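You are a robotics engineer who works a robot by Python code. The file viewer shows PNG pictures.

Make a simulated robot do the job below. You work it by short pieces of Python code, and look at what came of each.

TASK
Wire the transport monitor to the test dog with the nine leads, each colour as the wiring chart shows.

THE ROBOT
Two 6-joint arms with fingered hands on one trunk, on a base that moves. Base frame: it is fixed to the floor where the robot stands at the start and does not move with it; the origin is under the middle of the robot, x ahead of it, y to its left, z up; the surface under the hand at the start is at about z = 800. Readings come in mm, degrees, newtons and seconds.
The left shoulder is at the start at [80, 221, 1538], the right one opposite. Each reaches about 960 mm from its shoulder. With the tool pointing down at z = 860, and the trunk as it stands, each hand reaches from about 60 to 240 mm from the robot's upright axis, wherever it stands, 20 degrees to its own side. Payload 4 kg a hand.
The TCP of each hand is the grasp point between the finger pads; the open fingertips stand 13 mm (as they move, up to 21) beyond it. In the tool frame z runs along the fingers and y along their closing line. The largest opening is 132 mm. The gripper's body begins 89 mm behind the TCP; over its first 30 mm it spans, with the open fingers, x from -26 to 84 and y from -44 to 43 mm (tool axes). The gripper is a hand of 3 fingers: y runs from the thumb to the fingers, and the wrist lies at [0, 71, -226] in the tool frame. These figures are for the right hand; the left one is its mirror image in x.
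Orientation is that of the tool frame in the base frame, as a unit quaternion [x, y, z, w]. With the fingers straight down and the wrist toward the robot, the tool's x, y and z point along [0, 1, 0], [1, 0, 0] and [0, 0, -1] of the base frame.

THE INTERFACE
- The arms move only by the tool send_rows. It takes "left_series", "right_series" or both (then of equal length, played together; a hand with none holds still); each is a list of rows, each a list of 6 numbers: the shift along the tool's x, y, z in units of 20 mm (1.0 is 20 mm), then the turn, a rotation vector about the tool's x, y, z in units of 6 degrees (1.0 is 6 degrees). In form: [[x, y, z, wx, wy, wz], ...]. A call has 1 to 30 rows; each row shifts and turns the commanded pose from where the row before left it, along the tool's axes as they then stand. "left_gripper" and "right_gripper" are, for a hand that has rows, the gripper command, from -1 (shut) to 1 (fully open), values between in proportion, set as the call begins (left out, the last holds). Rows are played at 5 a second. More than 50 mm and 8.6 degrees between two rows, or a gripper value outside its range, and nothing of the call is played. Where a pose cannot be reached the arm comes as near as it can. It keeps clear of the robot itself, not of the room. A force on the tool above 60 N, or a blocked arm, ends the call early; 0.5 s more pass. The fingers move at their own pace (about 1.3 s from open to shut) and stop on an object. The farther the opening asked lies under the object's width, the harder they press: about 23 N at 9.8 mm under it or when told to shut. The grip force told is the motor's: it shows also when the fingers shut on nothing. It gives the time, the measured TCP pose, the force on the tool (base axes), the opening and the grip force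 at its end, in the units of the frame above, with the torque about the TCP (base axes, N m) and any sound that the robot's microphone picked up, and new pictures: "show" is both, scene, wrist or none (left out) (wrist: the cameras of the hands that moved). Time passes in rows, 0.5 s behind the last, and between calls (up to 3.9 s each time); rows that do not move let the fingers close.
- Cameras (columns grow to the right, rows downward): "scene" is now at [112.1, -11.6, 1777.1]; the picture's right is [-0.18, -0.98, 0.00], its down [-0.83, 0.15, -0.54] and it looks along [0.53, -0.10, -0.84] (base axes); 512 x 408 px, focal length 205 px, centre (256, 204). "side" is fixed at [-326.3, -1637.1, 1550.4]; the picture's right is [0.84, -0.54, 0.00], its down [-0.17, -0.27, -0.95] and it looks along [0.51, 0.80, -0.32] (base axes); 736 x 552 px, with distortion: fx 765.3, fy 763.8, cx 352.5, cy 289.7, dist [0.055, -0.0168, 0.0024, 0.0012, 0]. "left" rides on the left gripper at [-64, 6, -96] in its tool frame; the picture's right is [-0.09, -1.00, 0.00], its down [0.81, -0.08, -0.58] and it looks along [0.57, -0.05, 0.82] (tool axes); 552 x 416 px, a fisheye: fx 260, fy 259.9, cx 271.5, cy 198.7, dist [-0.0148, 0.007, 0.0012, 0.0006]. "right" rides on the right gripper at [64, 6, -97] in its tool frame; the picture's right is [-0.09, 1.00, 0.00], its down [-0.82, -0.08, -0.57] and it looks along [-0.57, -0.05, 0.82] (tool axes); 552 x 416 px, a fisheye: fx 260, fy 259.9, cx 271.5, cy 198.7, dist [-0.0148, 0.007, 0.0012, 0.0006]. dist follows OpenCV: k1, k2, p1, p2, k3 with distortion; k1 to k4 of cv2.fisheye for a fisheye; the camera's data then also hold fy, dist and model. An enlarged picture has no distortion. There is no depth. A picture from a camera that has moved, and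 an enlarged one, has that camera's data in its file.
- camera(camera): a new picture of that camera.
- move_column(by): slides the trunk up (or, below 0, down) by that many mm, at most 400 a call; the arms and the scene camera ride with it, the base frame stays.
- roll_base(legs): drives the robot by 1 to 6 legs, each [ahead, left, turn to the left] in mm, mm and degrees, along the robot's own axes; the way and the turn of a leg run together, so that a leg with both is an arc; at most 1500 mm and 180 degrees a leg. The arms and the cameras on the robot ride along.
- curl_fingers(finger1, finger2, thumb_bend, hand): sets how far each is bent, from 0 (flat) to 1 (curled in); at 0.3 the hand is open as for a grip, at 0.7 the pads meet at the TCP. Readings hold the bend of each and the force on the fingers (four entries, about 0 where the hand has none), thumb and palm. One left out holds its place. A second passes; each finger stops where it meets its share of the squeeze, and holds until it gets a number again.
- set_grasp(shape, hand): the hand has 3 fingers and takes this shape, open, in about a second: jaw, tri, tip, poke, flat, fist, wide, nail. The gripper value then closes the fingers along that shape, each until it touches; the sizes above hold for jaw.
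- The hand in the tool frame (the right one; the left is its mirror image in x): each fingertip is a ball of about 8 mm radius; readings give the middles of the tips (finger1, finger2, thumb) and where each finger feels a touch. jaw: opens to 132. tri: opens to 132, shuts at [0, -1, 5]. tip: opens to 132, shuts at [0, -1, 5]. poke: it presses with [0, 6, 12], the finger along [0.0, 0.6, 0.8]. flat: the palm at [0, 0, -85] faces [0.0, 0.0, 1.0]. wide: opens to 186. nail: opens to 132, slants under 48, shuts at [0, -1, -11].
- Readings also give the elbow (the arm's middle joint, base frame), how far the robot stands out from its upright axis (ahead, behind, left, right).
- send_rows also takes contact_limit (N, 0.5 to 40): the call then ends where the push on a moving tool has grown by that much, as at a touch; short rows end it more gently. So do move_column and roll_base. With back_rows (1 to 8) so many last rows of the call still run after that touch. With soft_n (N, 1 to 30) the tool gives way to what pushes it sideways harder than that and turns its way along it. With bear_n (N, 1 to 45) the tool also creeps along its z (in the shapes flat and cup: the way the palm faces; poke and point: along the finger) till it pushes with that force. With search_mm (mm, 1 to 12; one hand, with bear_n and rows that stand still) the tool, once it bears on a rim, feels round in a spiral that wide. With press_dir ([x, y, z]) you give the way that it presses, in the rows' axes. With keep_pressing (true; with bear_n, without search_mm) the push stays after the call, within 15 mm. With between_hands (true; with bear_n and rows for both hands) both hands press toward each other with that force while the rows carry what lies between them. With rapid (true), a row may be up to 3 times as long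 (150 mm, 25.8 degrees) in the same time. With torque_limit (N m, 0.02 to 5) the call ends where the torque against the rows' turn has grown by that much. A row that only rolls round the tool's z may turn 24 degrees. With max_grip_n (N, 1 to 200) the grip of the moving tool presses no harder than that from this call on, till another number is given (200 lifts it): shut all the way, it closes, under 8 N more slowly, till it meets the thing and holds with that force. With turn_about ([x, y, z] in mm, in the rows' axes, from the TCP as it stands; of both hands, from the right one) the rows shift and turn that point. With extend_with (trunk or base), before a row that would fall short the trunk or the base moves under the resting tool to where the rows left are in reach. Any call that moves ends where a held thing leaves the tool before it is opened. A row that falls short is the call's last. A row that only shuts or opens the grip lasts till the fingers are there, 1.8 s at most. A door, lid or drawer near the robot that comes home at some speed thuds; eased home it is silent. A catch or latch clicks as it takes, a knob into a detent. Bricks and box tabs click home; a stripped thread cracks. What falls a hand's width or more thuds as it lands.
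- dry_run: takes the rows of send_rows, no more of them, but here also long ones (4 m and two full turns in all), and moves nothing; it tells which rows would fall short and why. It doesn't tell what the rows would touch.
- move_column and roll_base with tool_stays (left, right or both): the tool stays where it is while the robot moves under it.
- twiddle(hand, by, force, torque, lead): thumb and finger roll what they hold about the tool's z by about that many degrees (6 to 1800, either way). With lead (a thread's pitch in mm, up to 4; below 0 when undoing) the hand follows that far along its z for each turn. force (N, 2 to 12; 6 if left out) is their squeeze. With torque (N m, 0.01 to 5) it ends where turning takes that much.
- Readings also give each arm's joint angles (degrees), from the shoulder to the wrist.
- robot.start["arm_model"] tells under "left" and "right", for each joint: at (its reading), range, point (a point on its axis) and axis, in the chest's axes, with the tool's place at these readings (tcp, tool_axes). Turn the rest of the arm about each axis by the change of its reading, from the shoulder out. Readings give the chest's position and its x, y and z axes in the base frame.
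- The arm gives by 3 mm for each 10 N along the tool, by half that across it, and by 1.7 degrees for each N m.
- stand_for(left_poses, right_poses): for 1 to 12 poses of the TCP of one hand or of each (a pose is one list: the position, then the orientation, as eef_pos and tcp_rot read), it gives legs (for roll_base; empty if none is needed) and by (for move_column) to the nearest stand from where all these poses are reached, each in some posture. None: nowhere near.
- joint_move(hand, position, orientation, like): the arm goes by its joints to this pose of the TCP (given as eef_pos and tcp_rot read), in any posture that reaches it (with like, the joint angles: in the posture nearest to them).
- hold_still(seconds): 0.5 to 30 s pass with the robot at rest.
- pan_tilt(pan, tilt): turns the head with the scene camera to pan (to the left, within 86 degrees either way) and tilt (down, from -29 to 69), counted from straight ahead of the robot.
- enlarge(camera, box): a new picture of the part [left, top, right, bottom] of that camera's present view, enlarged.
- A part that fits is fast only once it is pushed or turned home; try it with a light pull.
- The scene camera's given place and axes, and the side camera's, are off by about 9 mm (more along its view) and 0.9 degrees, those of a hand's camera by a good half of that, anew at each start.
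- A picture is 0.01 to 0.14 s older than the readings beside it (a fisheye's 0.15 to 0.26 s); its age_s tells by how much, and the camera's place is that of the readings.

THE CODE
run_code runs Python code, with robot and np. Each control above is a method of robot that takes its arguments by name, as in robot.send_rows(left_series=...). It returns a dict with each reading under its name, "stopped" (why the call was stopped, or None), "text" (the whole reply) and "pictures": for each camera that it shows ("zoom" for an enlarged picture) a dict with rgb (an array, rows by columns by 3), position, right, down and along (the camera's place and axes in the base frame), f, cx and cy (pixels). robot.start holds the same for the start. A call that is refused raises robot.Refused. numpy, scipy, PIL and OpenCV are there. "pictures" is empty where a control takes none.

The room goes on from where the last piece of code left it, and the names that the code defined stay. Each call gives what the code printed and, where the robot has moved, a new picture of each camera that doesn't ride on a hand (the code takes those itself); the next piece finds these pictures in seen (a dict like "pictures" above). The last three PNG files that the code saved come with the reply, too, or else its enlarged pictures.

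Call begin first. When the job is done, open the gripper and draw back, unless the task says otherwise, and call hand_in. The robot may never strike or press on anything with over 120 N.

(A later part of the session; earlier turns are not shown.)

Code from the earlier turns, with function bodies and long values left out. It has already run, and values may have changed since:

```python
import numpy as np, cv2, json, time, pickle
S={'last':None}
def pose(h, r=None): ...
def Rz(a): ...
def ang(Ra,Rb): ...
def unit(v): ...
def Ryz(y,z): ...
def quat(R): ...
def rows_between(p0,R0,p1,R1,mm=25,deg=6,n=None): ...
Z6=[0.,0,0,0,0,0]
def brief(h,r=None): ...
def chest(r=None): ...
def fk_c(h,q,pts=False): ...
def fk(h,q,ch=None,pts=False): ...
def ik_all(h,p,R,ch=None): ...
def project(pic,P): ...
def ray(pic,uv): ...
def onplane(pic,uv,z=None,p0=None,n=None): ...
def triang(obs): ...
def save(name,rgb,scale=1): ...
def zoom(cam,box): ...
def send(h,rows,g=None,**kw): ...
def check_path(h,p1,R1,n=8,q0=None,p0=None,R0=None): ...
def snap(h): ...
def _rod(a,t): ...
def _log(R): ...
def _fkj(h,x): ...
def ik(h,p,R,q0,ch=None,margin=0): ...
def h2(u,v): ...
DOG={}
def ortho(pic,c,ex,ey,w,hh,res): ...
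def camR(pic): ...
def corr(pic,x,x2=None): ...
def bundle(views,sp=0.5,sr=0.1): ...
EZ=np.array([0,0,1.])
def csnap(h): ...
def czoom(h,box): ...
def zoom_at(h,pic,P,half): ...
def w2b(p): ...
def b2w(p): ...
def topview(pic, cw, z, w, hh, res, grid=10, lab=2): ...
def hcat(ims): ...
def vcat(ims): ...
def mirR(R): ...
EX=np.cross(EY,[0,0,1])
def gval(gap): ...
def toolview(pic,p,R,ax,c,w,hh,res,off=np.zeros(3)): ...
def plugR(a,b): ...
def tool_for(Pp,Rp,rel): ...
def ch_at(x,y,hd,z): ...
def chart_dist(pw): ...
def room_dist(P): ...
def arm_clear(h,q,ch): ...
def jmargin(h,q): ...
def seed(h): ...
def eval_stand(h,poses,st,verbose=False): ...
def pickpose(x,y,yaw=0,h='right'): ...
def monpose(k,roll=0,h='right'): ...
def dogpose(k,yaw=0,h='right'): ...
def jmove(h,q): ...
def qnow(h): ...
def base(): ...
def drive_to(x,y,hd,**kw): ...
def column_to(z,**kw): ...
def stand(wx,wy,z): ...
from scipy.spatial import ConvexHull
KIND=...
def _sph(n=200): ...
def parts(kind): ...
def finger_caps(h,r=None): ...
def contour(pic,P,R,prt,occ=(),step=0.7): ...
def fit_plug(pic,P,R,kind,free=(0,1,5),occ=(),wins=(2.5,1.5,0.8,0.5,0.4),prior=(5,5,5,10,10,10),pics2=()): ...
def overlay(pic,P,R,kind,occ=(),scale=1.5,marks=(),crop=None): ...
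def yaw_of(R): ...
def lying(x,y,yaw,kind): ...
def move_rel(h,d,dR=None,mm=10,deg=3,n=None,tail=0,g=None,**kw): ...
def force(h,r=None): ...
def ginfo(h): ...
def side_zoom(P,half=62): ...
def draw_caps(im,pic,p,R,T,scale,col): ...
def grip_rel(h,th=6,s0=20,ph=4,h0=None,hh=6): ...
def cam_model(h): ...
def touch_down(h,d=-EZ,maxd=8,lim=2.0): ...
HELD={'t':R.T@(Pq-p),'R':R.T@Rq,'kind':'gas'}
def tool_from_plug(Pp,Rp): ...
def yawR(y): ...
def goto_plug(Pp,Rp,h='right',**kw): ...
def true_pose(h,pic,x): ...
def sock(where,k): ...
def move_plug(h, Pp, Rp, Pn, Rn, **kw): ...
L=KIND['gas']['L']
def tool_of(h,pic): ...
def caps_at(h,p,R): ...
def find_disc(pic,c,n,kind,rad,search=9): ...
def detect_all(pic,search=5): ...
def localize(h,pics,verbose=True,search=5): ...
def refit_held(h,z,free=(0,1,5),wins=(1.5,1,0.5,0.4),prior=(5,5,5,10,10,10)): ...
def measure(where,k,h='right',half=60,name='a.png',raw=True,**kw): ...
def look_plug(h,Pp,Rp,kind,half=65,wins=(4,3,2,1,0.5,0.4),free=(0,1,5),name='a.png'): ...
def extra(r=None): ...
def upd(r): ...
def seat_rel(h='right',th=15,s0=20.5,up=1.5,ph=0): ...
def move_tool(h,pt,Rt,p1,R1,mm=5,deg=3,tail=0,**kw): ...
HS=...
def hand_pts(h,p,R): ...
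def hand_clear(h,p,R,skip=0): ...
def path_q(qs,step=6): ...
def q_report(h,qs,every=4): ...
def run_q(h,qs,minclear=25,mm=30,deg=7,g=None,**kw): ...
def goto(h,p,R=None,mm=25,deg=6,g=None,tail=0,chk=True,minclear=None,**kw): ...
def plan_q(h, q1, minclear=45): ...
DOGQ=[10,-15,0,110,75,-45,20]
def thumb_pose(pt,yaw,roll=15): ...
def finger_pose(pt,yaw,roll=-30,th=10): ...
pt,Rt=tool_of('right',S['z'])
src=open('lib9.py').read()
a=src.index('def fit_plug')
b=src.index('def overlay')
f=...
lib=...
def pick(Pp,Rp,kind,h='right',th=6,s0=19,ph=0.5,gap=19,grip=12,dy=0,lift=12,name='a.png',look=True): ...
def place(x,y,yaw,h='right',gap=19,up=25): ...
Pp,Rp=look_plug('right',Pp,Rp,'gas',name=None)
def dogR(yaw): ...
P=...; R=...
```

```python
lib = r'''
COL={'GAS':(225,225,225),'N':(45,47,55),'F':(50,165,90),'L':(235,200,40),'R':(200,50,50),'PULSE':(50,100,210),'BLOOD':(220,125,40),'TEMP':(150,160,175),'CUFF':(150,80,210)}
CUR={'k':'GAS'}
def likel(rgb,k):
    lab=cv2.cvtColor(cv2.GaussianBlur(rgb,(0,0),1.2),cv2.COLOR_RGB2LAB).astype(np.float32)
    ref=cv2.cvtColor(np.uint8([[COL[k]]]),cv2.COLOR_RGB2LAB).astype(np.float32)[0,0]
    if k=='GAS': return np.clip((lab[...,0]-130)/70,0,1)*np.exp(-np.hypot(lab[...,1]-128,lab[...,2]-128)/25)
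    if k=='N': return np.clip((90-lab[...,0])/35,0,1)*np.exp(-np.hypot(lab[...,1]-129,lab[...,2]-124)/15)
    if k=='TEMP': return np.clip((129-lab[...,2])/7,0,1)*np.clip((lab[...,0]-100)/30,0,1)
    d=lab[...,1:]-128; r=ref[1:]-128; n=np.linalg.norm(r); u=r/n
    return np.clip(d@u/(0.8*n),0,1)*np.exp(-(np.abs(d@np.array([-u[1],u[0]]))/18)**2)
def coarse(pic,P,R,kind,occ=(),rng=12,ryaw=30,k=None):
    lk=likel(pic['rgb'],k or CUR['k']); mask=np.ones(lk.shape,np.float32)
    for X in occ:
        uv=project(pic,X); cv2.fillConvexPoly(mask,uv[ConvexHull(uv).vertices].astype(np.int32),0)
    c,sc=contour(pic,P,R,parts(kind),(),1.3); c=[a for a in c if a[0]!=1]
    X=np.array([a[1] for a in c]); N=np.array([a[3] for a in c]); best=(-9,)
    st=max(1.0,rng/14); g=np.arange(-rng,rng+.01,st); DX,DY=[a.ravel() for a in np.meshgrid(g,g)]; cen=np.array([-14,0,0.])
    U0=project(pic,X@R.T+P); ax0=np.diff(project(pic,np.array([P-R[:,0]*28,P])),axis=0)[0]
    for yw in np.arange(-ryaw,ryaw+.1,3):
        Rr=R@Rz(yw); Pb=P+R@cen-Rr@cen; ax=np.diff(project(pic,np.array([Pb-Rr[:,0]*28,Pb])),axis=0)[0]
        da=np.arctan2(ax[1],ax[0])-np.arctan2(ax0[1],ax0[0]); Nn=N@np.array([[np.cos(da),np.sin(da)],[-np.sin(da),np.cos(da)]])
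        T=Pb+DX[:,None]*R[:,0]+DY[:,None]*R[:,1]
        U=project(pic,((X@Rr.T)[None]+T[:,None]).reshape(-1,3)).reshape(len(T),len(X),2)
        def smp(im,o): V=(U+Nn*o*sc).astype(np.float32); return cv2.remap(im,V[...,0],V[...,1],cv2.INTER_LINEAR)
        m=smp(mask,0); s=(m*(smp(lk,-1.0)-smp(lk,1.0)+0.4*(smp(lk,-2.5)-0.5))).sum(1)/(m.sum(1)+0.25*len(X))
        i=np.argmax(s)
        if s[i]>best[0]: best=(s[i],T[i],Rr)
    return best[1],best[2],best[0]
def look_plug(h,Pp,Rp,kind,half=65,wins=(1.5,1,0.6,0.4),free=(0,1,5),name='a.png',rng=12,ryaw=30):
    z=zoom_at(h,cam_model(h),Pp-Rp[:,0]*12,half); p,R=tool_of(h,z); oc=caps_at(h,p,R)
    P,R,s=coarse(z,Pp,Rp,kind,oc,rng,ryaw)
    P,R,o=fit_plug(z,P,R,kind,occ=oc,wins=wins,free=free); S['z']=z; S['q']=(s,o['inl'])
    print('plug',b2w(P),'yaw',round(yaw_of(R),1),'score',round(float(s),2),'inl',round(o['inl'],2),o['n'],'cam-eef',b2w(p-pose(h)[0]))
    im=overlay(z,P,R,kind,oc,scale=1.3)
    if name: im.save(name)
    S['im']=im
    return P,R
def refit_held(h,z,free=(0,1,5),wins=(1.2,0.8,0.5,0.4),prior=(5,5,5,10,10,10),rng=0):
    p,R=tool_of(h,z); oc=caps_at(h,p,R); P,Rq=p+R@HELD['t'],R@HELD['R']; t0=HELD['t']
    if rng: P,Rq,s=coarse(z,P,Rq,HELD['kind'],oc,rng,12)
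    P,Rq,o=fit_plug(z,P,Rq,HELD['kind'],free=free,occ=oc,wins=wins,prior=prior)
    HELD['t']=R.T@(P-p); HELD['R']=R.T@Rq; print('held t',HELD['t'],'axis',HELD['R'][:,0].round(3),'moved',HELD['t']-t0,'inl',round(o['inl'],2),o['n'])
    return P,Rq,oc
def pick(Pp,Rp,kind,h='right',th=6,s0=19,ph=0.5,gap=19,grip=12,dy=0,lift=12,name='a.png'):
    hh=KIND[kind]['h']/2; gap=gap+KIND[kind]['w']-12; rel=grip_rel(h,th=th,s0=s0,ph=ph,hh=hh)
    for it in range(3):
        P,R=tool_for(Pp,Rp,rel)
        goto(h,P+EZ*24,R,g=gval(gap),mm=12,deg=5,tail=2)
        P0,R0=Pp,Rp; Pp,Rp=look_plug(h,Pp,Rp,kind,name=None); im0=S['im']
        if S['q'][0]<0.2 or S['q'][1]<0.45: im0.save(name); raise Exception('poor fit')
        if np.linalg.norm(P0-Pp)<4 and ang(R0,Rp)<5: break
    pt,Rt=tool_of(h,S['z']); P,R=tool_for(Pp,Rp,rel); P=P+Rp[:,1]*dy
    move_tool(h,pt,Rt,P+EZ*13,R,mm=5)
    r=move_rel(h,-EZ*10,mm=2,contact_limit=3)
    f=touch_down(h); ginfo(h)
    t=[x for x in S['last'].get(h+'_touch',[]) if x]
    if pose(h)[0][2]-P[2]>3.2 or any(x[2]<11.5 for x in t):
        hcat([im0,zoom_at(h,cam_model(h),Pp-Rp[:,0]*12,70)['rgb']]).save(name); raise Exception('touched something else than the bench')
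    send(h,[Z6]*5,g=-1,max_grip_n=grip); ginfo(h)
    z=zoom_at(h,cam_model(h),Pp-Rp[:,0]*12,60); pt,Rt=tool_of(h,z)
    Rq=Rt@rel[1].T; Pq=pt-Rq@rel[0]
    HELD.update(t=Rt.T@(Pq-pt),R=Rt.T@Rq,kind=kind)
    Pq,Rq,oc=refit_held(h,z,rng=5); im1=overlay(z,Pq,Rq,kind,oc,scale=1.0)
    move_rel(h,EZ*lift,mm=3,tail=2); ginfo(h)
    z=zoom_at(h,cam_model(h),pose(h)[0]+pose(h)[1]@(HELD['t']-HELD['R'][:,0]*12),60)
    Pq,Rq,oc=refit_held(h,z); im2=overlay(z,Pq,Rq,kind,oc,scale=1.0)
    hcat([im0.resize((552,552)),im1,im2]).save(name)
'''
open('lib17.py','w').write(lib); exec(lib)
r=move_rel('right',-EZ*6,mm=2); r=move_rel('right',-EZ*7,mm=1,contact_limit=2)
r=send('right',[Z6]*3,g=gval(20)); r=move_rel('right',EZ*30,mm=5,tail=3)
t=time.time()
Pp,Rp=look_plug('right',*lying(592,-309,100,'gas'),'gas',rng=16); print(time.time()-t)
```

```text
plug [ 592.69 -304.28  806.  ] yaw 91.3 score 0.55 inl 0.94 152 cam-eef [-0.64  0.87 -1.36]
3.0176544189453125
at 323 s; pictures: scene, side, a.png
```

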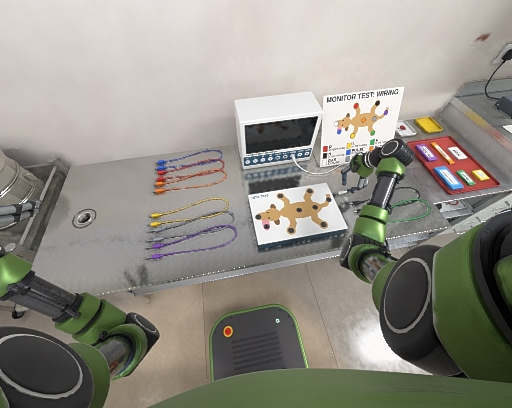

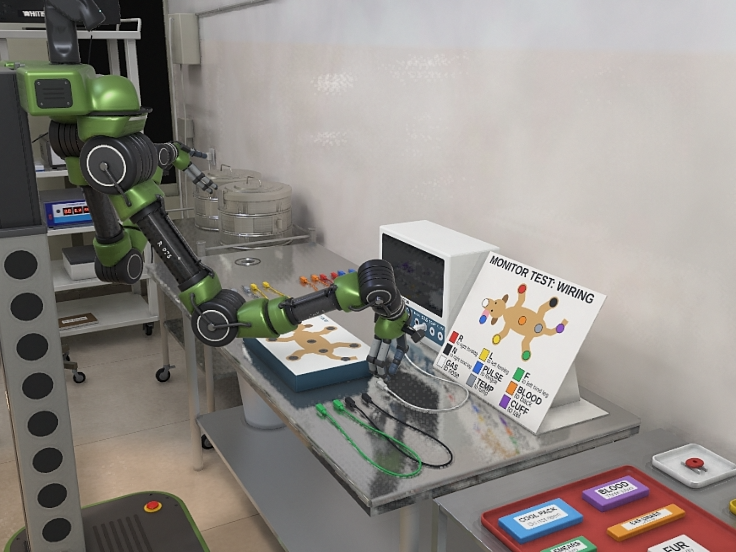

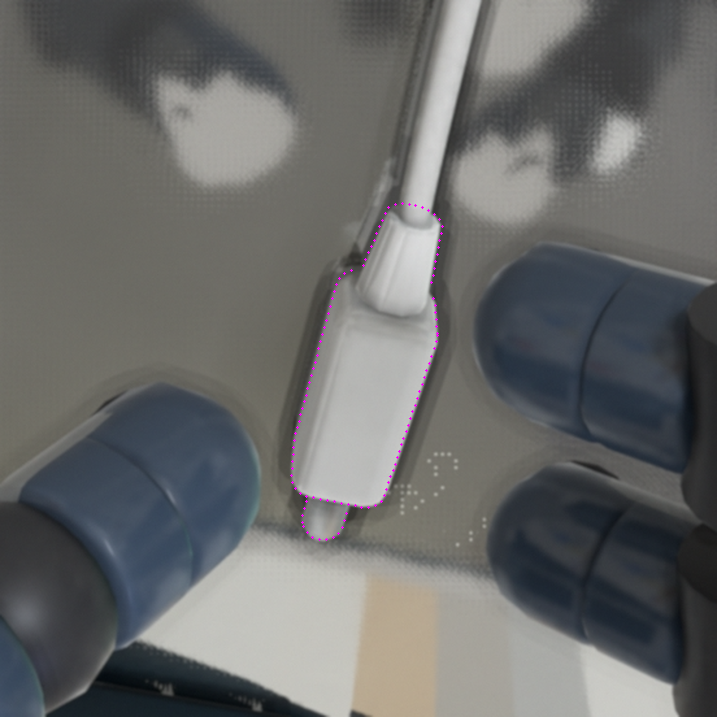

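```python
pick(Pp,Rp,'gas')
for wy in [150,250,300]:
  for yaw in [0,-10,15]:
    P,R=tool_from_plug(DOG['GAS'],dogR(yaw)); ch=ch_at(*stand(40,wy,1300)); q,e=ik('right',P,R,DOGQ,ch)
    print(wy,yaw,q,round(e,1),round(hand_clear('right',P,R,3)),round(arm_clear('right',q,ch)))
```

```text
plug [ 592.18 -303.59  806.  ] yaw 91.7 score 0.84 inl 0.78 157 cam-eef [-0.18  0.96 -1.03]
gap 17.5 gf 0.0 tips [[12.2, 17.0, 4.6], [-11.6, 16.4, 4.7], [-0.4, -18.0, 4.7]] ff [1.4, 0.0, 0.0, 0.0, 0.0, 0.1] F [-0.04  0.03  1.25] T [-0.06, -0.03, -0.02] p [ 593.49 -321.24  815.6 ] stop None [('right_touch', [[15.6, 15.7, 14.2], None, None])]
gap 9.1 gf 11.5 tips [[12.0, 12.9, 5.7], [-11.6, 14.0, 4.0], [-0.1, -10.9, 3.2]] ff [7.0, 5.4, 0.0, 0.1, 11.4, 0.0] F [-0.45  0.19  1.69] T [-0.02, 0.01, 0.01] p [ 593.48 -321.14  815.2 ] stop None [('right_touch', [[11.5, 8.1, 5.7], [-10.7, 6.3, 5.1], [0.5, -4.5, 4.4]])]
held t [-18.23  -0.17  11.76] axis [-0.99 -0.05  0.1 ] moved [ 0.09 -0.43 -0.01] inl 0.68 92
gap 9.1 gf 11.8 tips [[12.0, 12.9, 5.7], [-11.6, 14.0, 4.0], [-0.1, -10.9, 3.2]] ff [6.1, 5.5, 0.0, 0.0, 11.5, 0.1] F [ 0.41  0.66 -0.23] T [-0.01, -0.02, -0.01] p [ 593.24 -321.76  827.5 ] stop None [('right_touch', [[9.9, 8.5, 4.8], [-10.7, 7.0, 4.1], [0.0, -5.8, 4.7]])]
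held t [-18.27   0.07  11.77] axis [-0.99 -0.07  0.1 ] moved [-0.04  0.24  0.01] inl 0.81 91
150 0 [-22.37 -30.12   0.   115.63  80.12 -17.13   9.16] 0.0 2 75
150 -10 [-34.66 -28.09   0.   114.48 124.12   6.36 -32.63] 0.1 2 79
150 15 [ -3.24 -28.35   0.   114.65  83.78 -51.01   2.11] 0.0 2 61
250 0 [ 10.23 -31.82   0.   116.55  85.04 -49.33   0.24] 0.0 2 75
250 -10 [ -4.01 -33.38   0.   117.32  85.95 -25.21   2.06] 0.1 2 79
250 15 [ 24.66 -25.43   0.   112.91  83.19 -78.82  -0.08] 0.1 2 61
300 0 [ 25.48 -29.44   0.   115.3   84.   -64.57  -0.16] 0.0 2 75
300 -10 [ 13.51 -32.74   0.   117.01  85.58 -42.62   0.35] 0.0 2 79
300 15 [ 35.65 -21.57   0.   110.37  82.84 -89.88  -0.12] 0.0 2 61
at 334 s; pictures: scene, side, a.png
```

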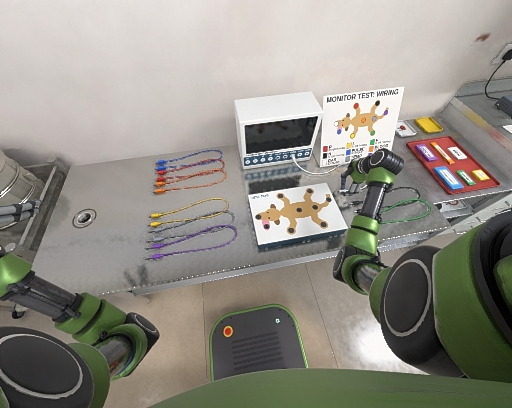

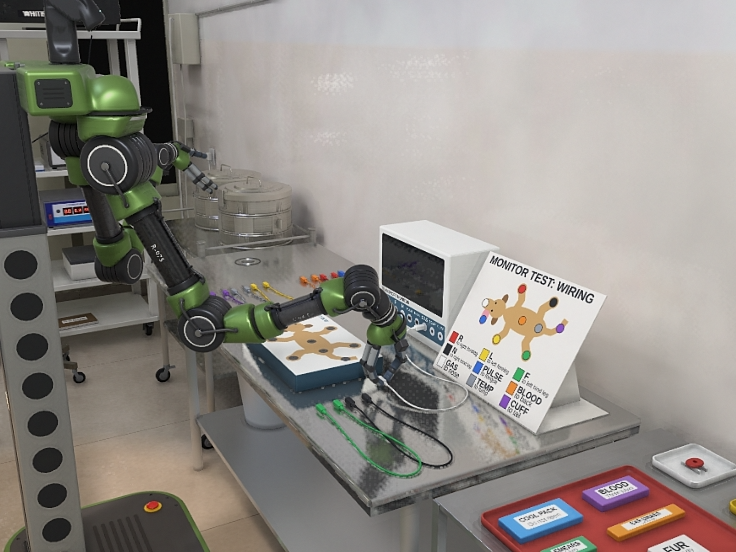

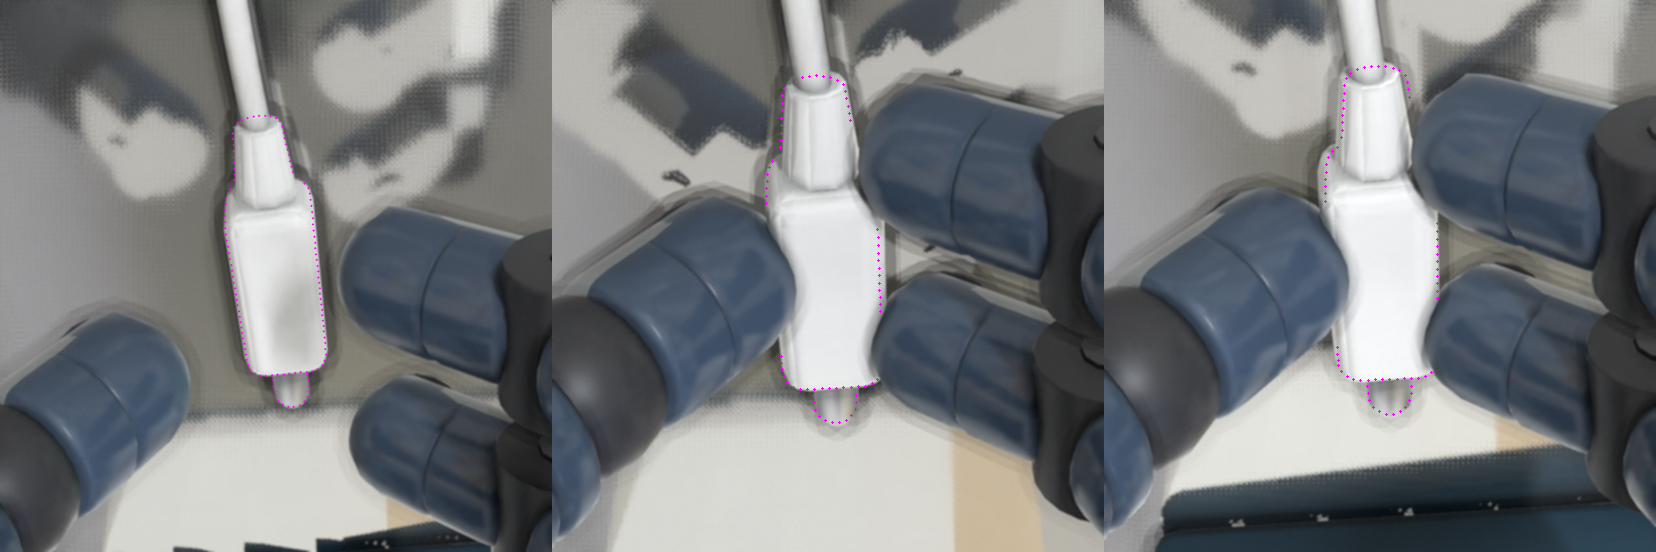

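```python
KIND['gas'].update(w=12.4,h=12.4)
exec(open('lib16.py').read().split('def pick')[0].replace("np.where(J==2,0.4,1)","np.where(J==2,0.9,1)"))
r=jmove('left',[85,5,0,138,0,-60,-140]); brief('left'); ginfo('right')
p,R=pose('right')
r=goto('right',w2b([610,-310,900]),R,mm=12)
r=goto_plug(w2b([680,-200,920]),dogR(15),mm=12,deg=4); brief('right'); ginfo('right')
save('a.png',csnap('right')['rgb'],2)
```

```text
left p [ 298.5  857.1 1087.9] y [ 0.36 -0.79 -0.5 ] z [ 0.54  0.61 -0.58] F [-0.2, 0.6, 0.8] gap 131.5 gf 0.2 stop None q [86.0, 5.1, 0.0, 138.5, 1.5, -60.5, -140.6]
gap 8.5 gf 11.9 tips [[12.0, 12.9, 5.7], [-13.0, 11.8, 5.4], [0.1, -12.7, 3.8]] ff [5.9, 5.0, 0.1, 0.0, 10.8, 0.1] F [1.46 0.53 0.1 ] T [-0.03, 0.01, -0.01] p [ 593.32 -321.56  827.3 ] stop None [('right_touch', [[10.5, 7.3, 5.0], [-10.9, 7.0, 5.6], [0.4, -5.4, 3.7]])]
right p [ 650.  -259.6  940.3] y [ 0.16 -0.98  0.06] z [ 0.98  0.16 -0.1 ] F [0.2, 0.3, 0.0] gap 8.4 gf 11.8 stop None q [36.6, 8.1, 0.0, 93.6, 83.6, -92.4, 12.5]
gap 8.4 gf 11.8 tips [[12.0, 12.9, 5.7], [-13.0, 11.8, 5.4], [0.1, -12.7, 3.8]] ff [5.7, 5.0, 0.0, 0.1, 10.9, 0.1] F [0.17 0.32 0.  ] T [0.0, 0.0, 0.0] p [ 670.28 -201.54  940.3 ] stop None [('right_touch', [[10.2, 7.9, 4.7], [-10.8, 6.1, 4.0], [-0.1, -5.0, 4.1]])]
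at 346 s; pictures: scene, side, a.png
```

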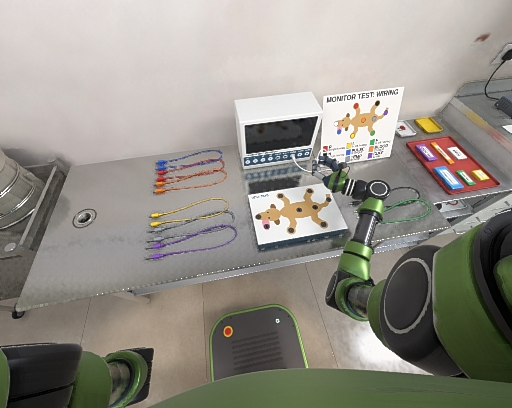

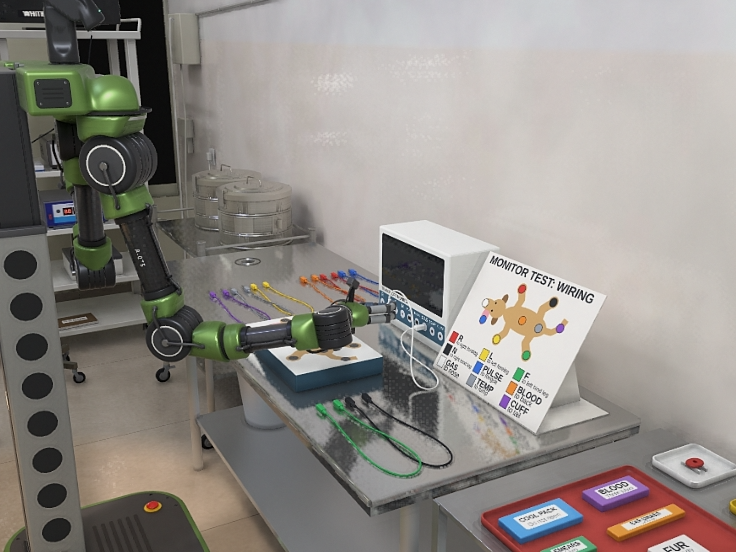

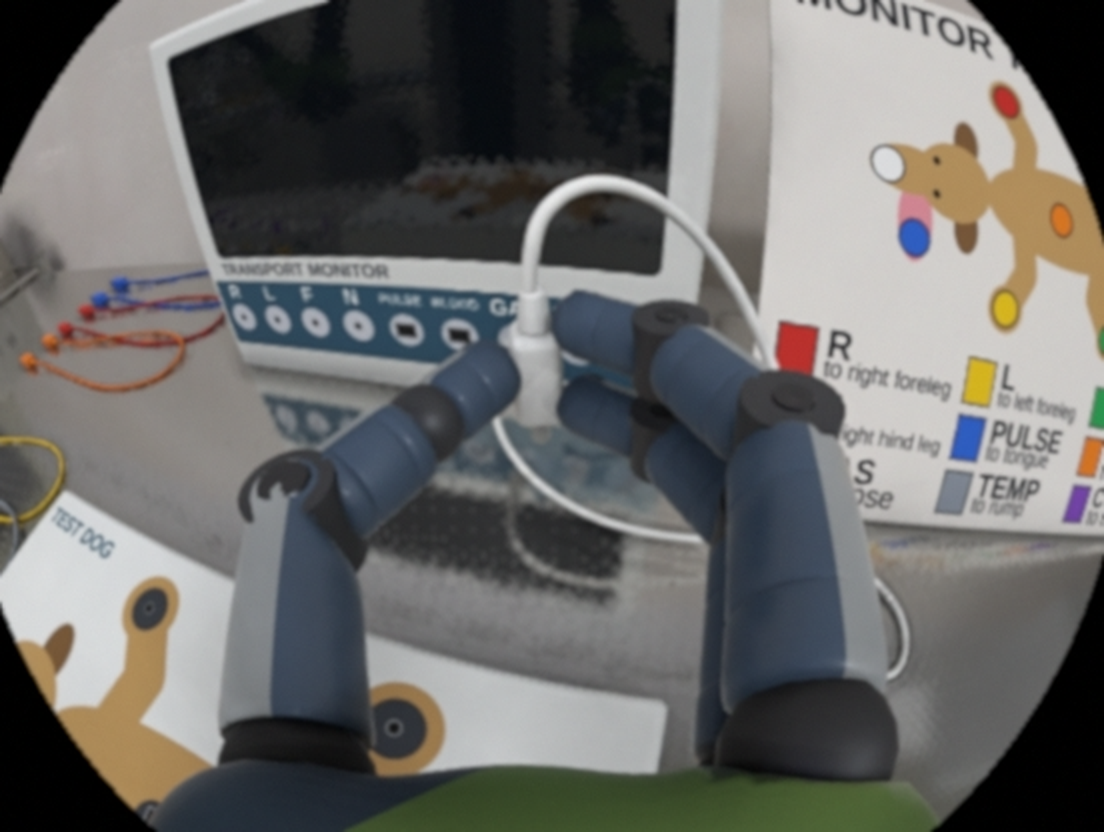

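```python
r=jmove('left',[100,0,0,138,0,-60,-140]); brief('left')
r=goto_plug(w2b([690,-60,905]),dogR(10),mm=12,deg=4); ginfo('right')
st=stand(40,400,1300); drive_to(*st[:3]); ginfo('right')
save('a.png',csnap('right')['rgb'],2)
```

```text
left p [ 165.8  856.2 1043. ] y [ 0.55 -0.71 -0.44] z [ 0.36  0.68 -0.64] F [-0.1, 0.3, 0.4] gap 131.5 gf 0.1 stop None q [101.5, -0.1, 0.0, 138.3, 2.0, -60.3, -141.2]
gap 7.8 gf 8.6 tips [[12.0, 12.9, 5.7], [-13.0, 11.8, 5.4], [0.1, -12.7, 3.8]] ff [4.0, 3.6, 0.0, 0.0, 7.6, 0.1] F [ 0.15 -0.59  0.7 ] T [-0.01, 0.03, -0.03] p [678.22 -61.5  924.1 ] stop None [('right_touch', [[10.6, 7.2, 4.8], [-11.2, 5.8, 4.4], [-0.5, -6.4, 3.8]])]
base [71.9, 397.0, -5.5] None
gap 7.8 gf 7.9 tips [[12.0, 12.9, 5.7], [-13.0, 11.8, 5.4], [0.1, -12.7, 3.8]] ff [4.1, 3.7, 0.1, 0.0, 7.7, 0.0] F [-0.24  0.48 -0.7 ] T [-0.03, -0.01, -0.01] p [676.28 189.4  925.6 ] stop None [('right_touch', [[10.2, 6.2, 4.7], [-11.2, 5.4, 5.6], [-0.2, -5.6, 4.1]])]
at 353 s; pictures: scene, side, a.png
```

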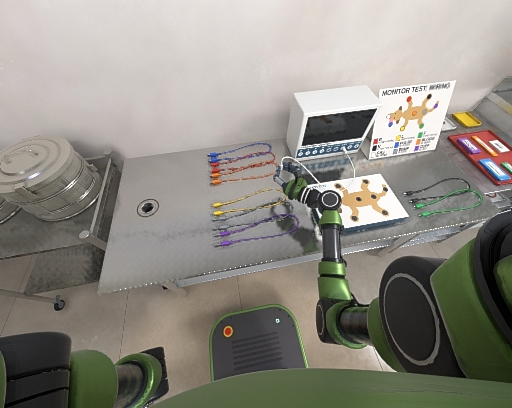

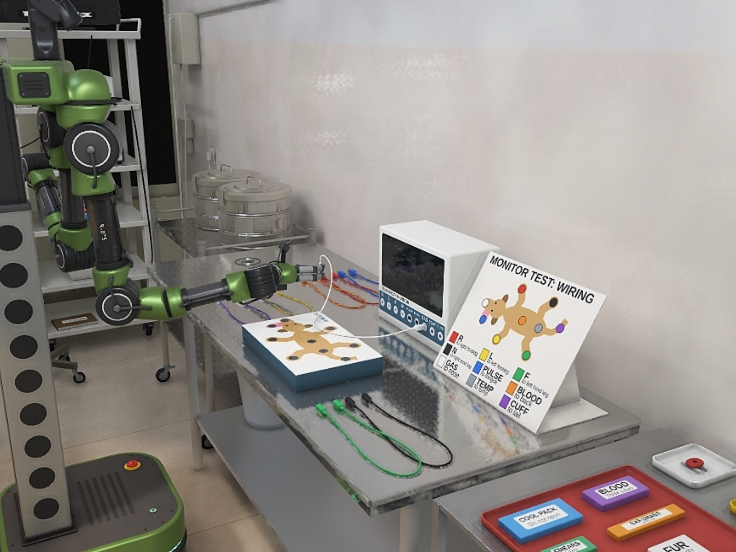

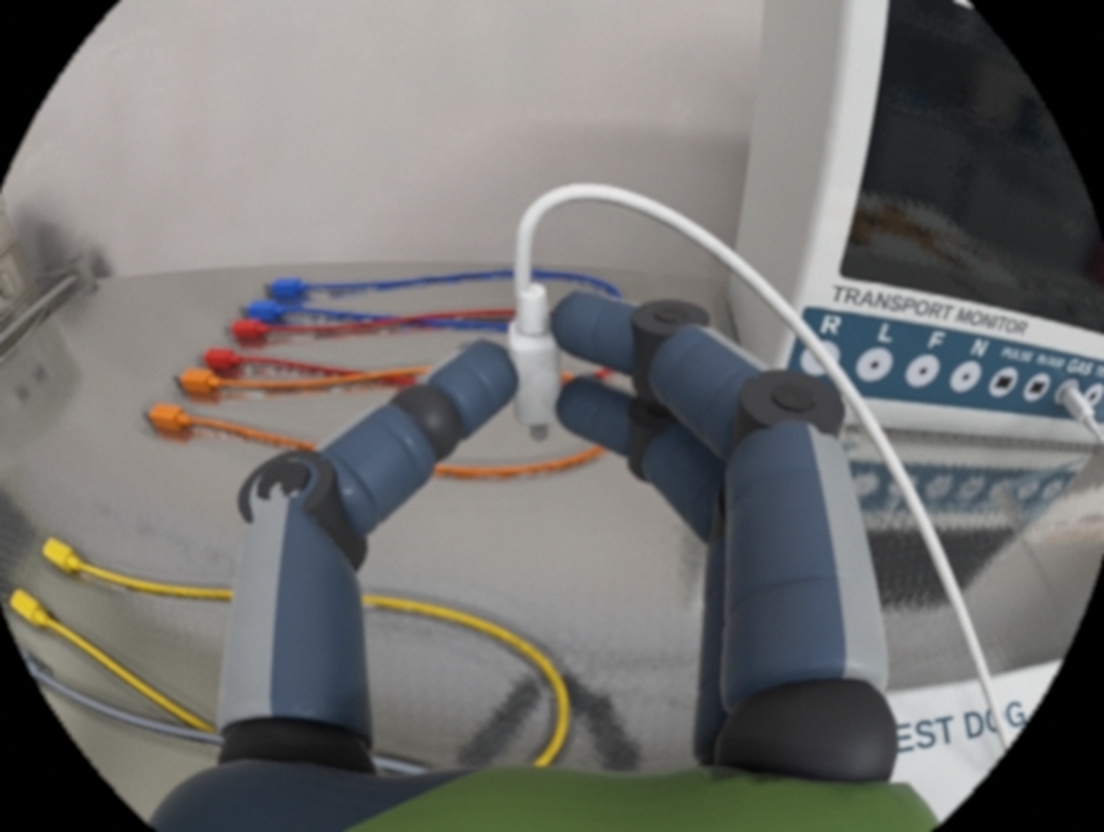

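```python
p,R=pose('right'); z=zoom_at('right',cam_model('right'),p+R@(HELD['t']-HELD['R'][:,0]*6),55)
Pq,Rq,oc=refit_held('right',z,rng=2); im=overlay(z,Pq,Rq,'gas',oc,scale=1.3)
r=goto_plug(w2b([560,110,890]),dogR(5),mm=12,deg=4)
st=stand(40,270,1300); drive_to(*st[:3],tool_stays='right')
r=goto_plug(DOG['GAS']+EZ*(L+14),dogR(0),mm=8,deg=3,tail=3); brief('right'); ginfo('right')
Pp,Rp,tip=measure('d','GAS',name='b.png')
hcat([im,side_zoom(DOG['R'],90)['rgb']]).save('a.png')
```

```text
held t [-17.77  -0.67  11.71] axis [-0.99 -0.06  0.1 ] moved [ 0.49 -0.74 -0.06] inl 0.92 84
NOTE ['cut short: leg 1']
base [68.6, 339.8, -4.8] None
NOTE ["right hand out of reach, approached as far as the arm can: row 3 (row 3: the arm would meet the robot's body; short by 8.0 mm and 1.0 degrees)"]
right p [549.2  50.4 905.3] y [-0.02 -1.    0.06] z [ 0.99 -0.03 -0.1 ] F [-0.1, 0.2, 0.4] gap 8.4 gf 8.6 stop None q [27.7, -23.6, 0.0, 117.9, 81.7, -72.1, 7.7]
gap 8.4 gf 8.6 tips [[12.0, 12.9, 5.7], [-13.0, 11.8, 5.4], [0.1, -12.7, 3.8]] ff [4.4, 4.2, 0.0, 0.1, 8.6, 0.0] F [-0.12  0.19  0.4 ] T [0.01, -0.01, 0.02] p [542.66  98.42 905.3 ] stop None [('right_touch', [[9.3, 7.7, 4.7], [-11.4, 6.4, 4.6], [0.0, -4.9, 3.8]])]
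loc ['dR', 'mR', 'mL', 'mN', 'dBLOOD', 'dGAS', 'mCUFF'] [5.44 3.2  1.88] [-0.05  0.07  0.07 -0.07 -0.05] sd [0.22 0.28 0.42] rms 1.23
held t [-17.83  -0.46  11.72] axis [-0.99 -0.06  0.1 ] moved [-0.06  0.21  0.01] inl 0.89 93
socket - tip (work) [-31.62 -37.32 -29.9 ] axis [ 0.  0. -1.] top [-1.   -0.08 -0.  ] cam-eef [ 1.55  2.02 -1.47]
at 359 s; pictures: scene, side, b.png, a.png
```

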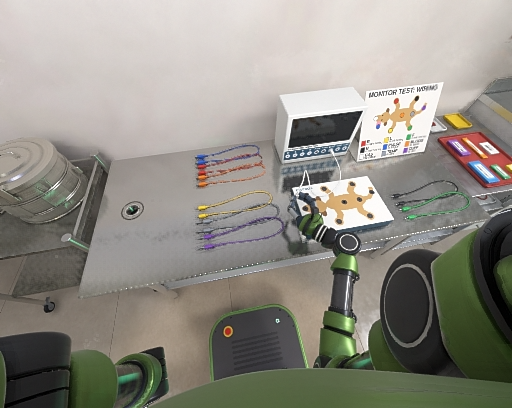

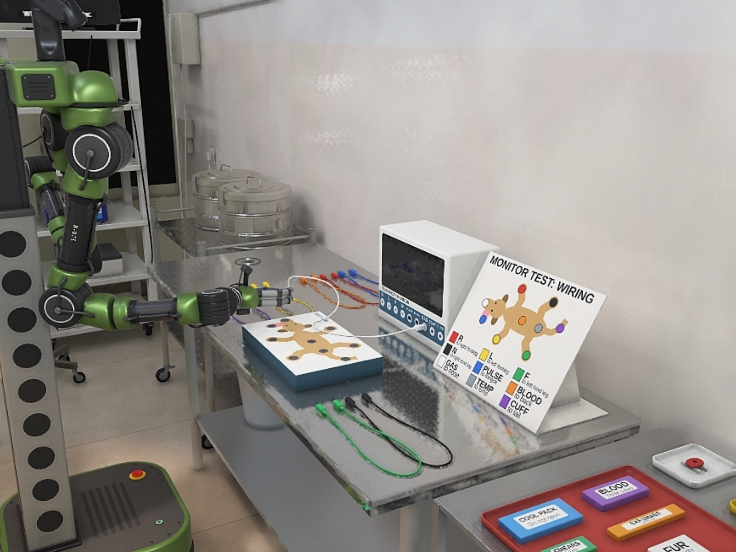

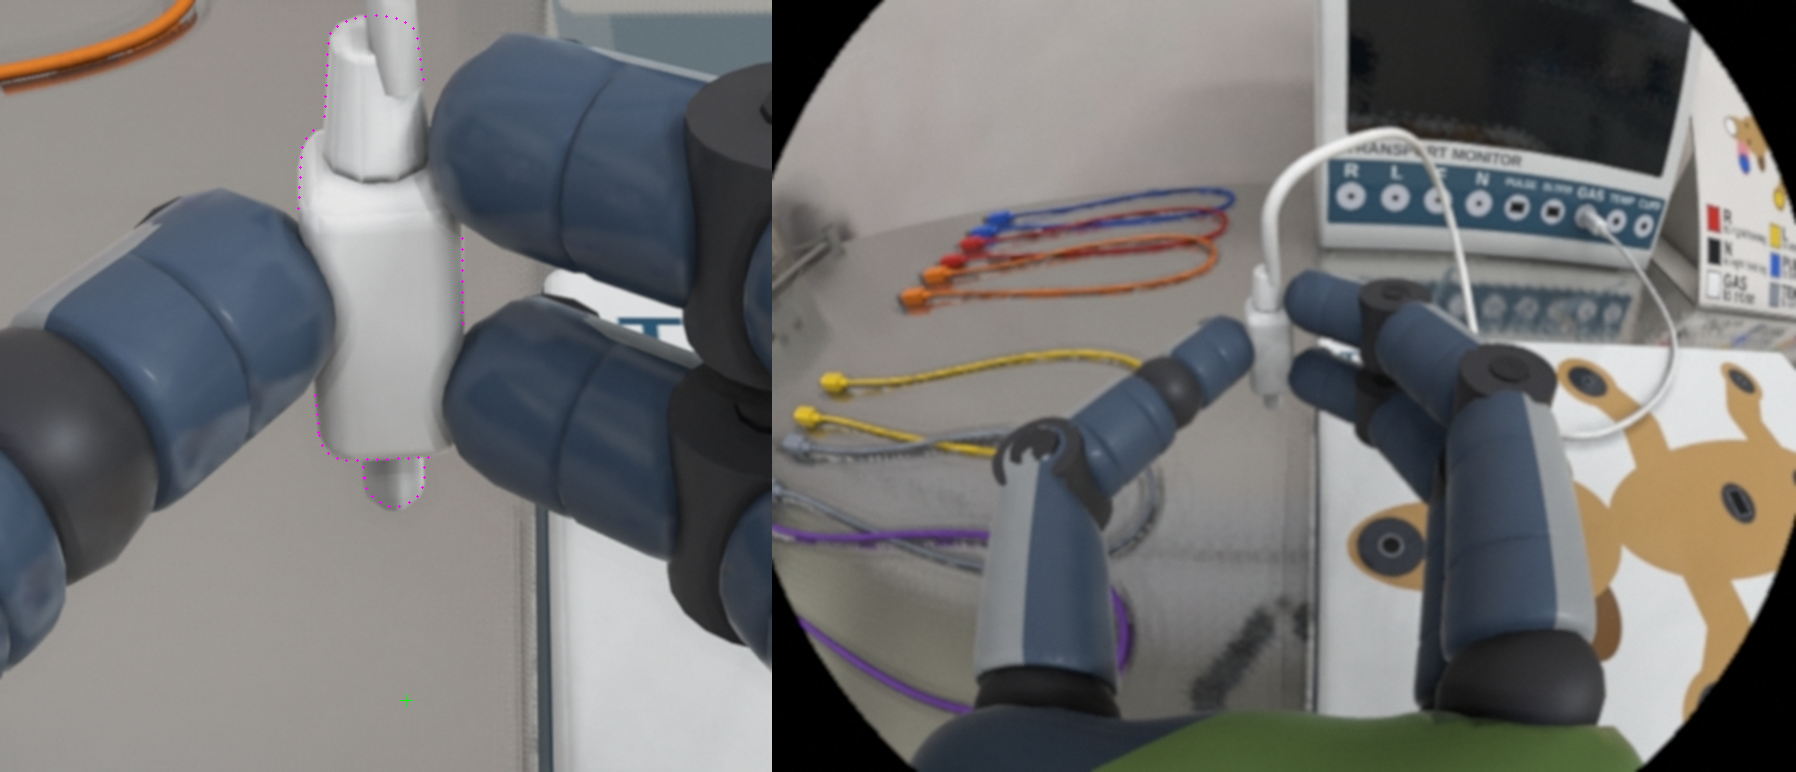

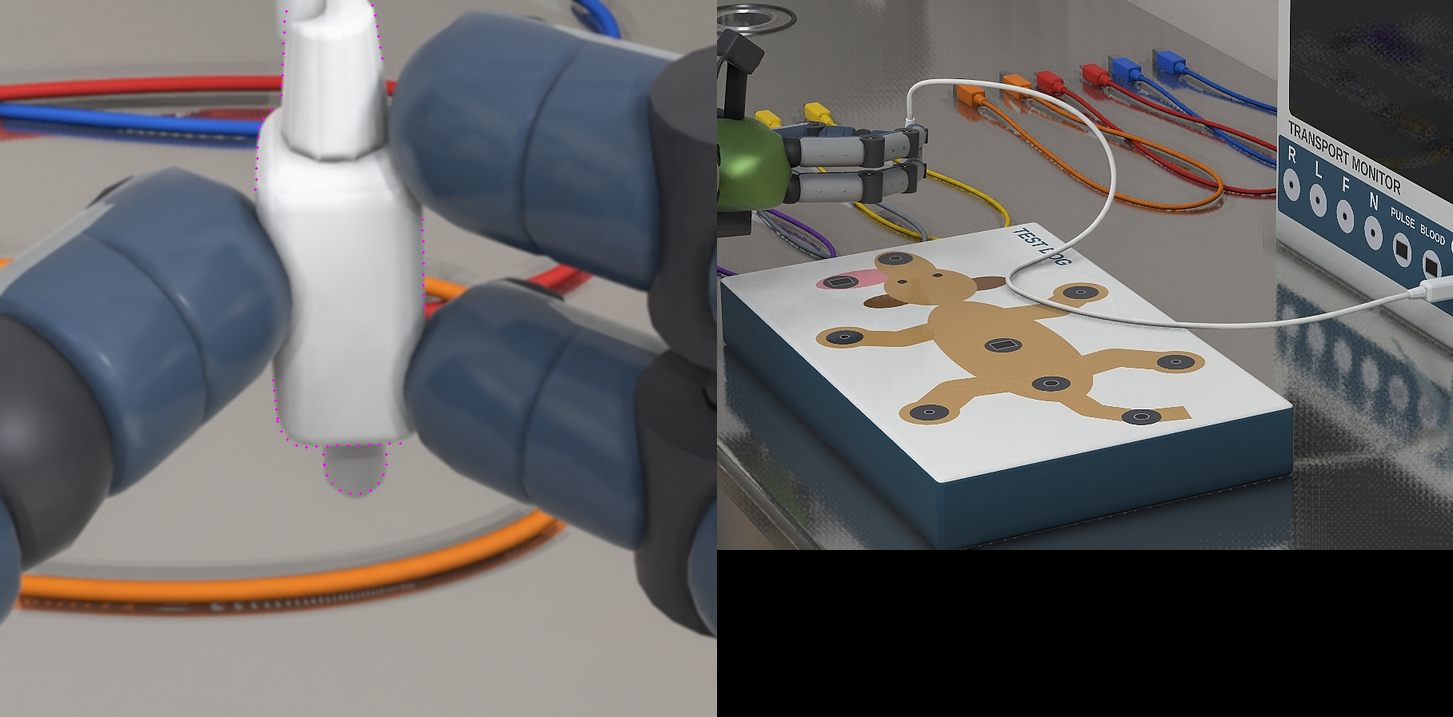

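```python
st=stand(-120,290,1300); drive_to(*st[:3],tool_stays='right'); brief('right')
r=goto_plug(DOG['GAS']+EZ*(L+14),dogR(0),mm=8,deg=3,tail=3); brief('right'); ginfo('right')
Pp,Rp,tip=measure('d','GAS',name='b.png')
```

```text
base [-95.0, 299.9, -5.2] None
right p [551.2  48.5 902.6] y [-0.02 -1.    0.06] z [ 0.99 -0.03 -0.1 ] F [-0.3, 0.6, -0.3] gap 8.0 gf 8.7 stop None q [8.2, -2.7, 0.0, 99.8, 76.3, -53.5, 15.0]
right p [515.4  19.6 887.6] y [-0.1  -0.99  0.06] z [ 0.99 -0.11 -0.11] F [0.2, 0.0, -0.7] gap 8.0 gf 8.2 stop None q [11.8, -8.0, 0.0, 103.1, 77.2, -52.4, 13.1]
gap 8.0 gf 8.2 tips [[12.0, 12.9, 5.7], [-13.0, 11.8, 5.4], [0.1, -12.7, 3.8]] ff [3.8, 4.3, 0.0, 0.0, 8.0, 0.0] F [-0.    0.25  0.13] T [-0.01, -0.02, 0.02] p [511.69  64.77 887.6 ] stop None [('right_touch', [[8.7, 8.6, 5.3], [-10.4, 5.8, 4.3], [-0.4, -5.4, 3.8]])]
loc ['dR', 'dL', 'mF', 'dPULSE', 'mPULSE', 'dBLOOD', 'mBLOOD', 'dGAS', 'dTEMP', 'mCUFF', 'dGAS*'] [2.91 1.39 1.61] [-0.02 -0.03  0.09 -0.73 -0.43] sd [0.17 0.18 0.23] rms 0.76
held t [-18.03  -0.66  11.74] axis [-0.99 -0.07  0.1 ] moved [-0.19 -0.2   0.02] inl 0.85 92
socket - tip (work) [  0.31  -1.86 -14.74] axis [-0.    0.01 -1.  ] top [-1.  0.  0.] cam-eef [0.8  0.78 1.34]
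at 366 s; pictures: scene, side, b.png
```

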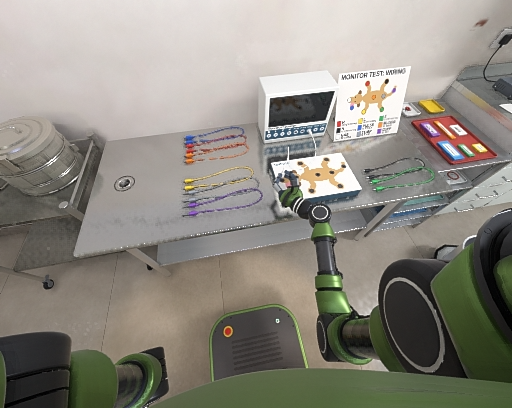

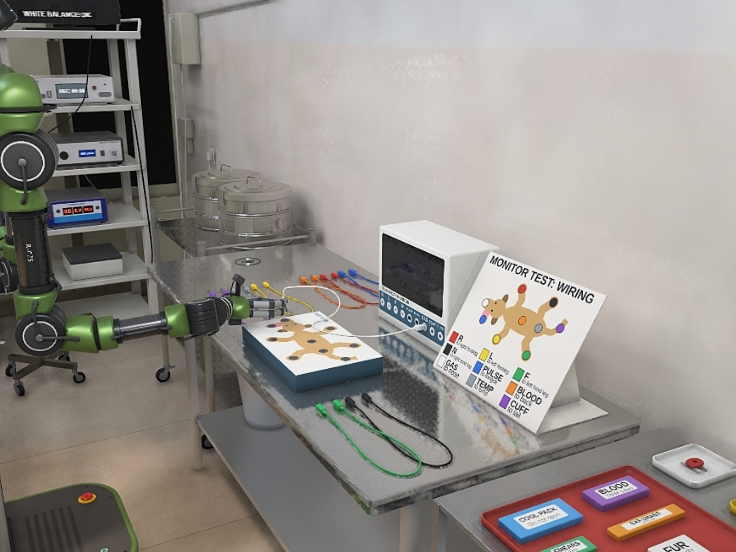

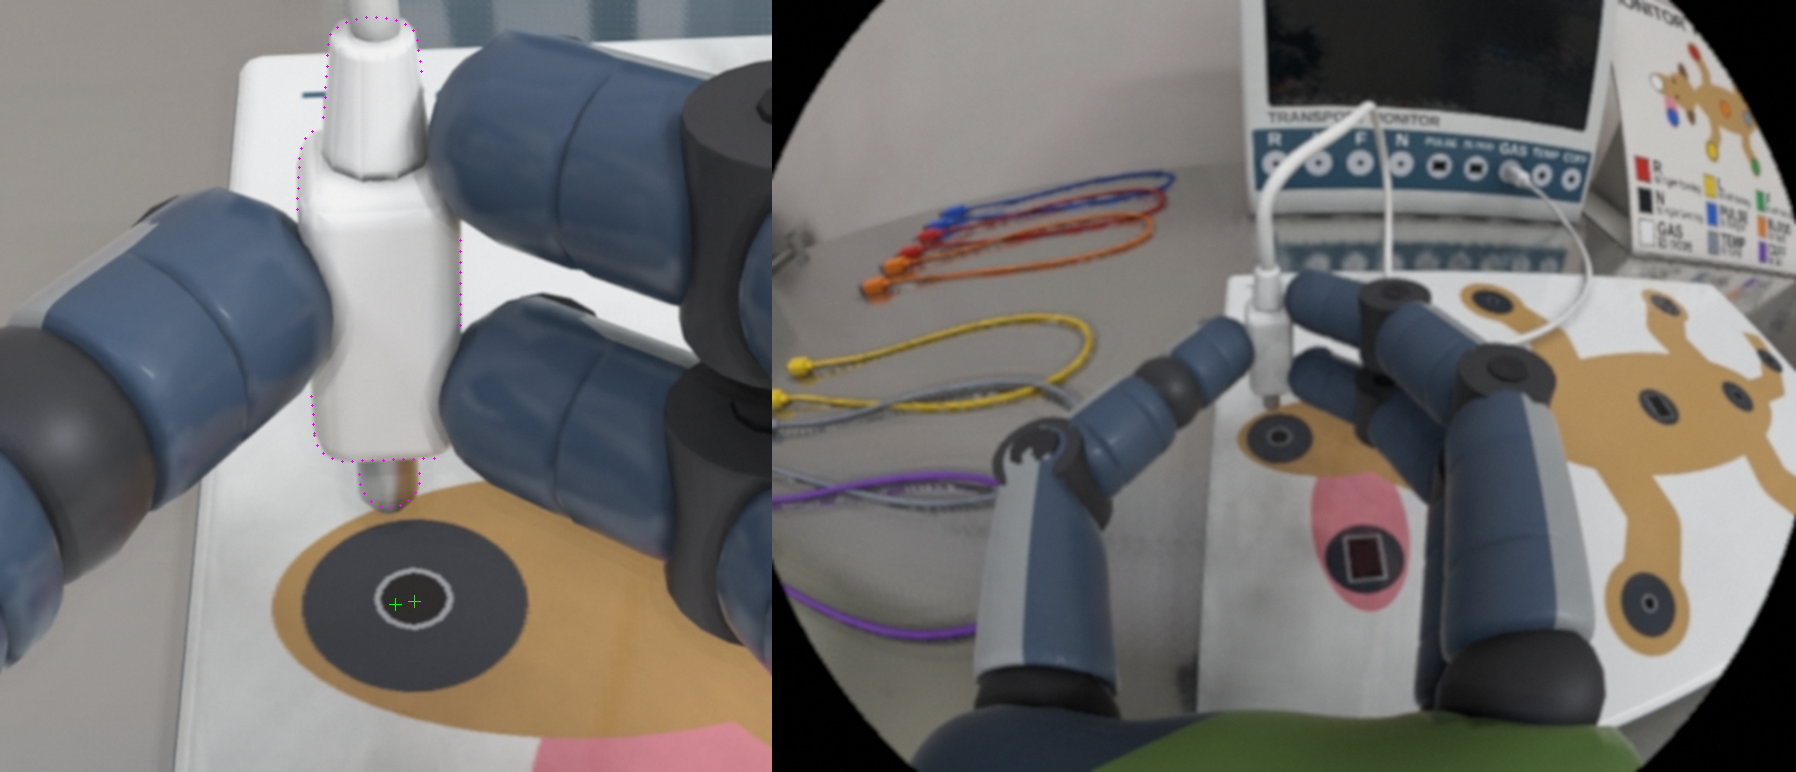

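```python
lib = r'''
def align(where,k,Rn,Pp,Rp,stand_off=3,h='right',tol=0.45,name='a.png'):
    Sx,ax=sock(where,k); L=KIND[HELD['kind']]['L']
    for it in range(4):
        move_plug(h,Pp,Rp,Sx-ax*(L+stand_off),Rn,tail=3,mm=3)
        Pp,Rp,tip=measure(where,k,h,name=name)
        e=Sx-tip; e=e-ax*(e@ax)
        if np.linalg.norm(e)<tol and np.degrees(np.arccos(min(1,Rp[:,0]@ax)))<1.2: break
    return Pp,Rp,tip
def feed(where,k,dist,h='right',fmax=9,step=1.5,g=None,grip=None):
    Sx,ax=sock(where,k); done=0; out=[]
    if grip: send(h,[Z6]*2,g=-1,max_grip_n=grip)
    while done<dist-1e-6:
        s=min(step,dist-done); r=move_rel(h,ax*s,mm=1,tail=3); done+=s; F=force(h); f=-F@ax
        out.append((round(done,1),round(float(f),1),round(float(np.linalg.norm(F+f*ax)),1)))
        if f>fmax or r['stopped'] or any('leant' in e for e in extra(r)): break
    print('feed (mm, axial N, side N)',out); return done,f
'''
open('lib18.py','w').write(lib); exec(lib)
Pp,Rp,tip=align('d','GAS',dogR(0),Pp,Rp)
d0=(DOG['GAS']-tip)@(-EZ)
feed('d','GAS',d0+6,fmax=5); ginfo('right')
Pp,Rp,tip=measure('d','GAS',name='b.png')
```

```text
loc ['dL', 'mF', 'dPULSE', 'mPULSE', 'dBLOOD', 'mBLOOD', 'dTEMP', 'mCUFF', 'dGAS*'] [2.76 0.03 1.34] [-0.06 -0.08 -0.03 -0.81 -0.29] sd [0.16 0.17 0.25] rms 0.77
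held t [-18.6   -1.51  11.79] axis [-0.99 -0.08  0.1 ] moved [-0.57 -0.85  0.05] inl 0.78 90
socket - tip (work) [-1.65 -0.51 -1.55] axis [ 0.01  0.   -1.  ] top [-1.   -0.   -0.01] cam-eef [ 0.55  0.9  -1.5 ]
loc ['dL', 'mF', 'dPULSE', 'mPULSE', 'dBLOOD', 'mBLOOD', 'dTEMP', 'mCUFF', 'dGAS*'] [3.81 1.21 1.62] [-0.01 -0.06  0.06 -0.76 -0.32] sd [0.16 0.17 0.25] rms 0.88
held t [-18.26  -0.97  11.76] axis [-0.99 -0.07  0.1 ] moved [ 0.34  0.55 -0.03] inl 0.83 93
socket - tip (work) [ 0.18  0.2  -1.94] axis [-0.  0. -1.] top [-1.  0.  0.] cam-eef [ 0.76  0.27 -1.19]
feed (mm, axial N, side N) [(1.5, -0.0, 0.3), (3.0, 0.0, 0.2), (4.5, -0.1, 0.3), (6.0, 0.5, 0.3), (7.5, 1.6, 0.7), (np.float64(7.9), 1.1, 0.7)]
gap 9.9 gf 8.7 tips [[12.0, 12.2, 4.6], [-12.6, 11.6, 4.6], [-0.2, -12.3, 4.2]] ff [4.5, 3.8, 0.1, 0.0, 8.2, 0.1] F [0.63 0.24 1.11] T [0.02, -0.03, 0.0] p [511.35  62.93 872.4 ] stop None [('right_touch', [[10.0, 7.6, 4.2], [-11.6, 5.6, 5.5], [0.1, -5.8, 4.4]])]
loc ['mR', 'dL', 'mN', 'dPULSE', 'mPULSE', 'dBLOOD', 'mBLOOD', 'mCUFF'] [3.62 0.45 1.64] [-0.07  0.05 -0.04 -0.59 -0.02] sd [0.15 0.2  0.28] rms 0.81
held t [-16.61  -0.88  11.59] axis [-0.99 -0.08  0.1 ] moved [ 1.65  0.09 -0.17] inl 0.73 81
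socket - tip (work) [0.37 0.32 2.23] axis [-0.  0. -1.] top [-1.  0.  0.] cam-eef [ 1.13  0.37 -1.83]
at 375 s; pictures: scene, side, a.png, b.png
```

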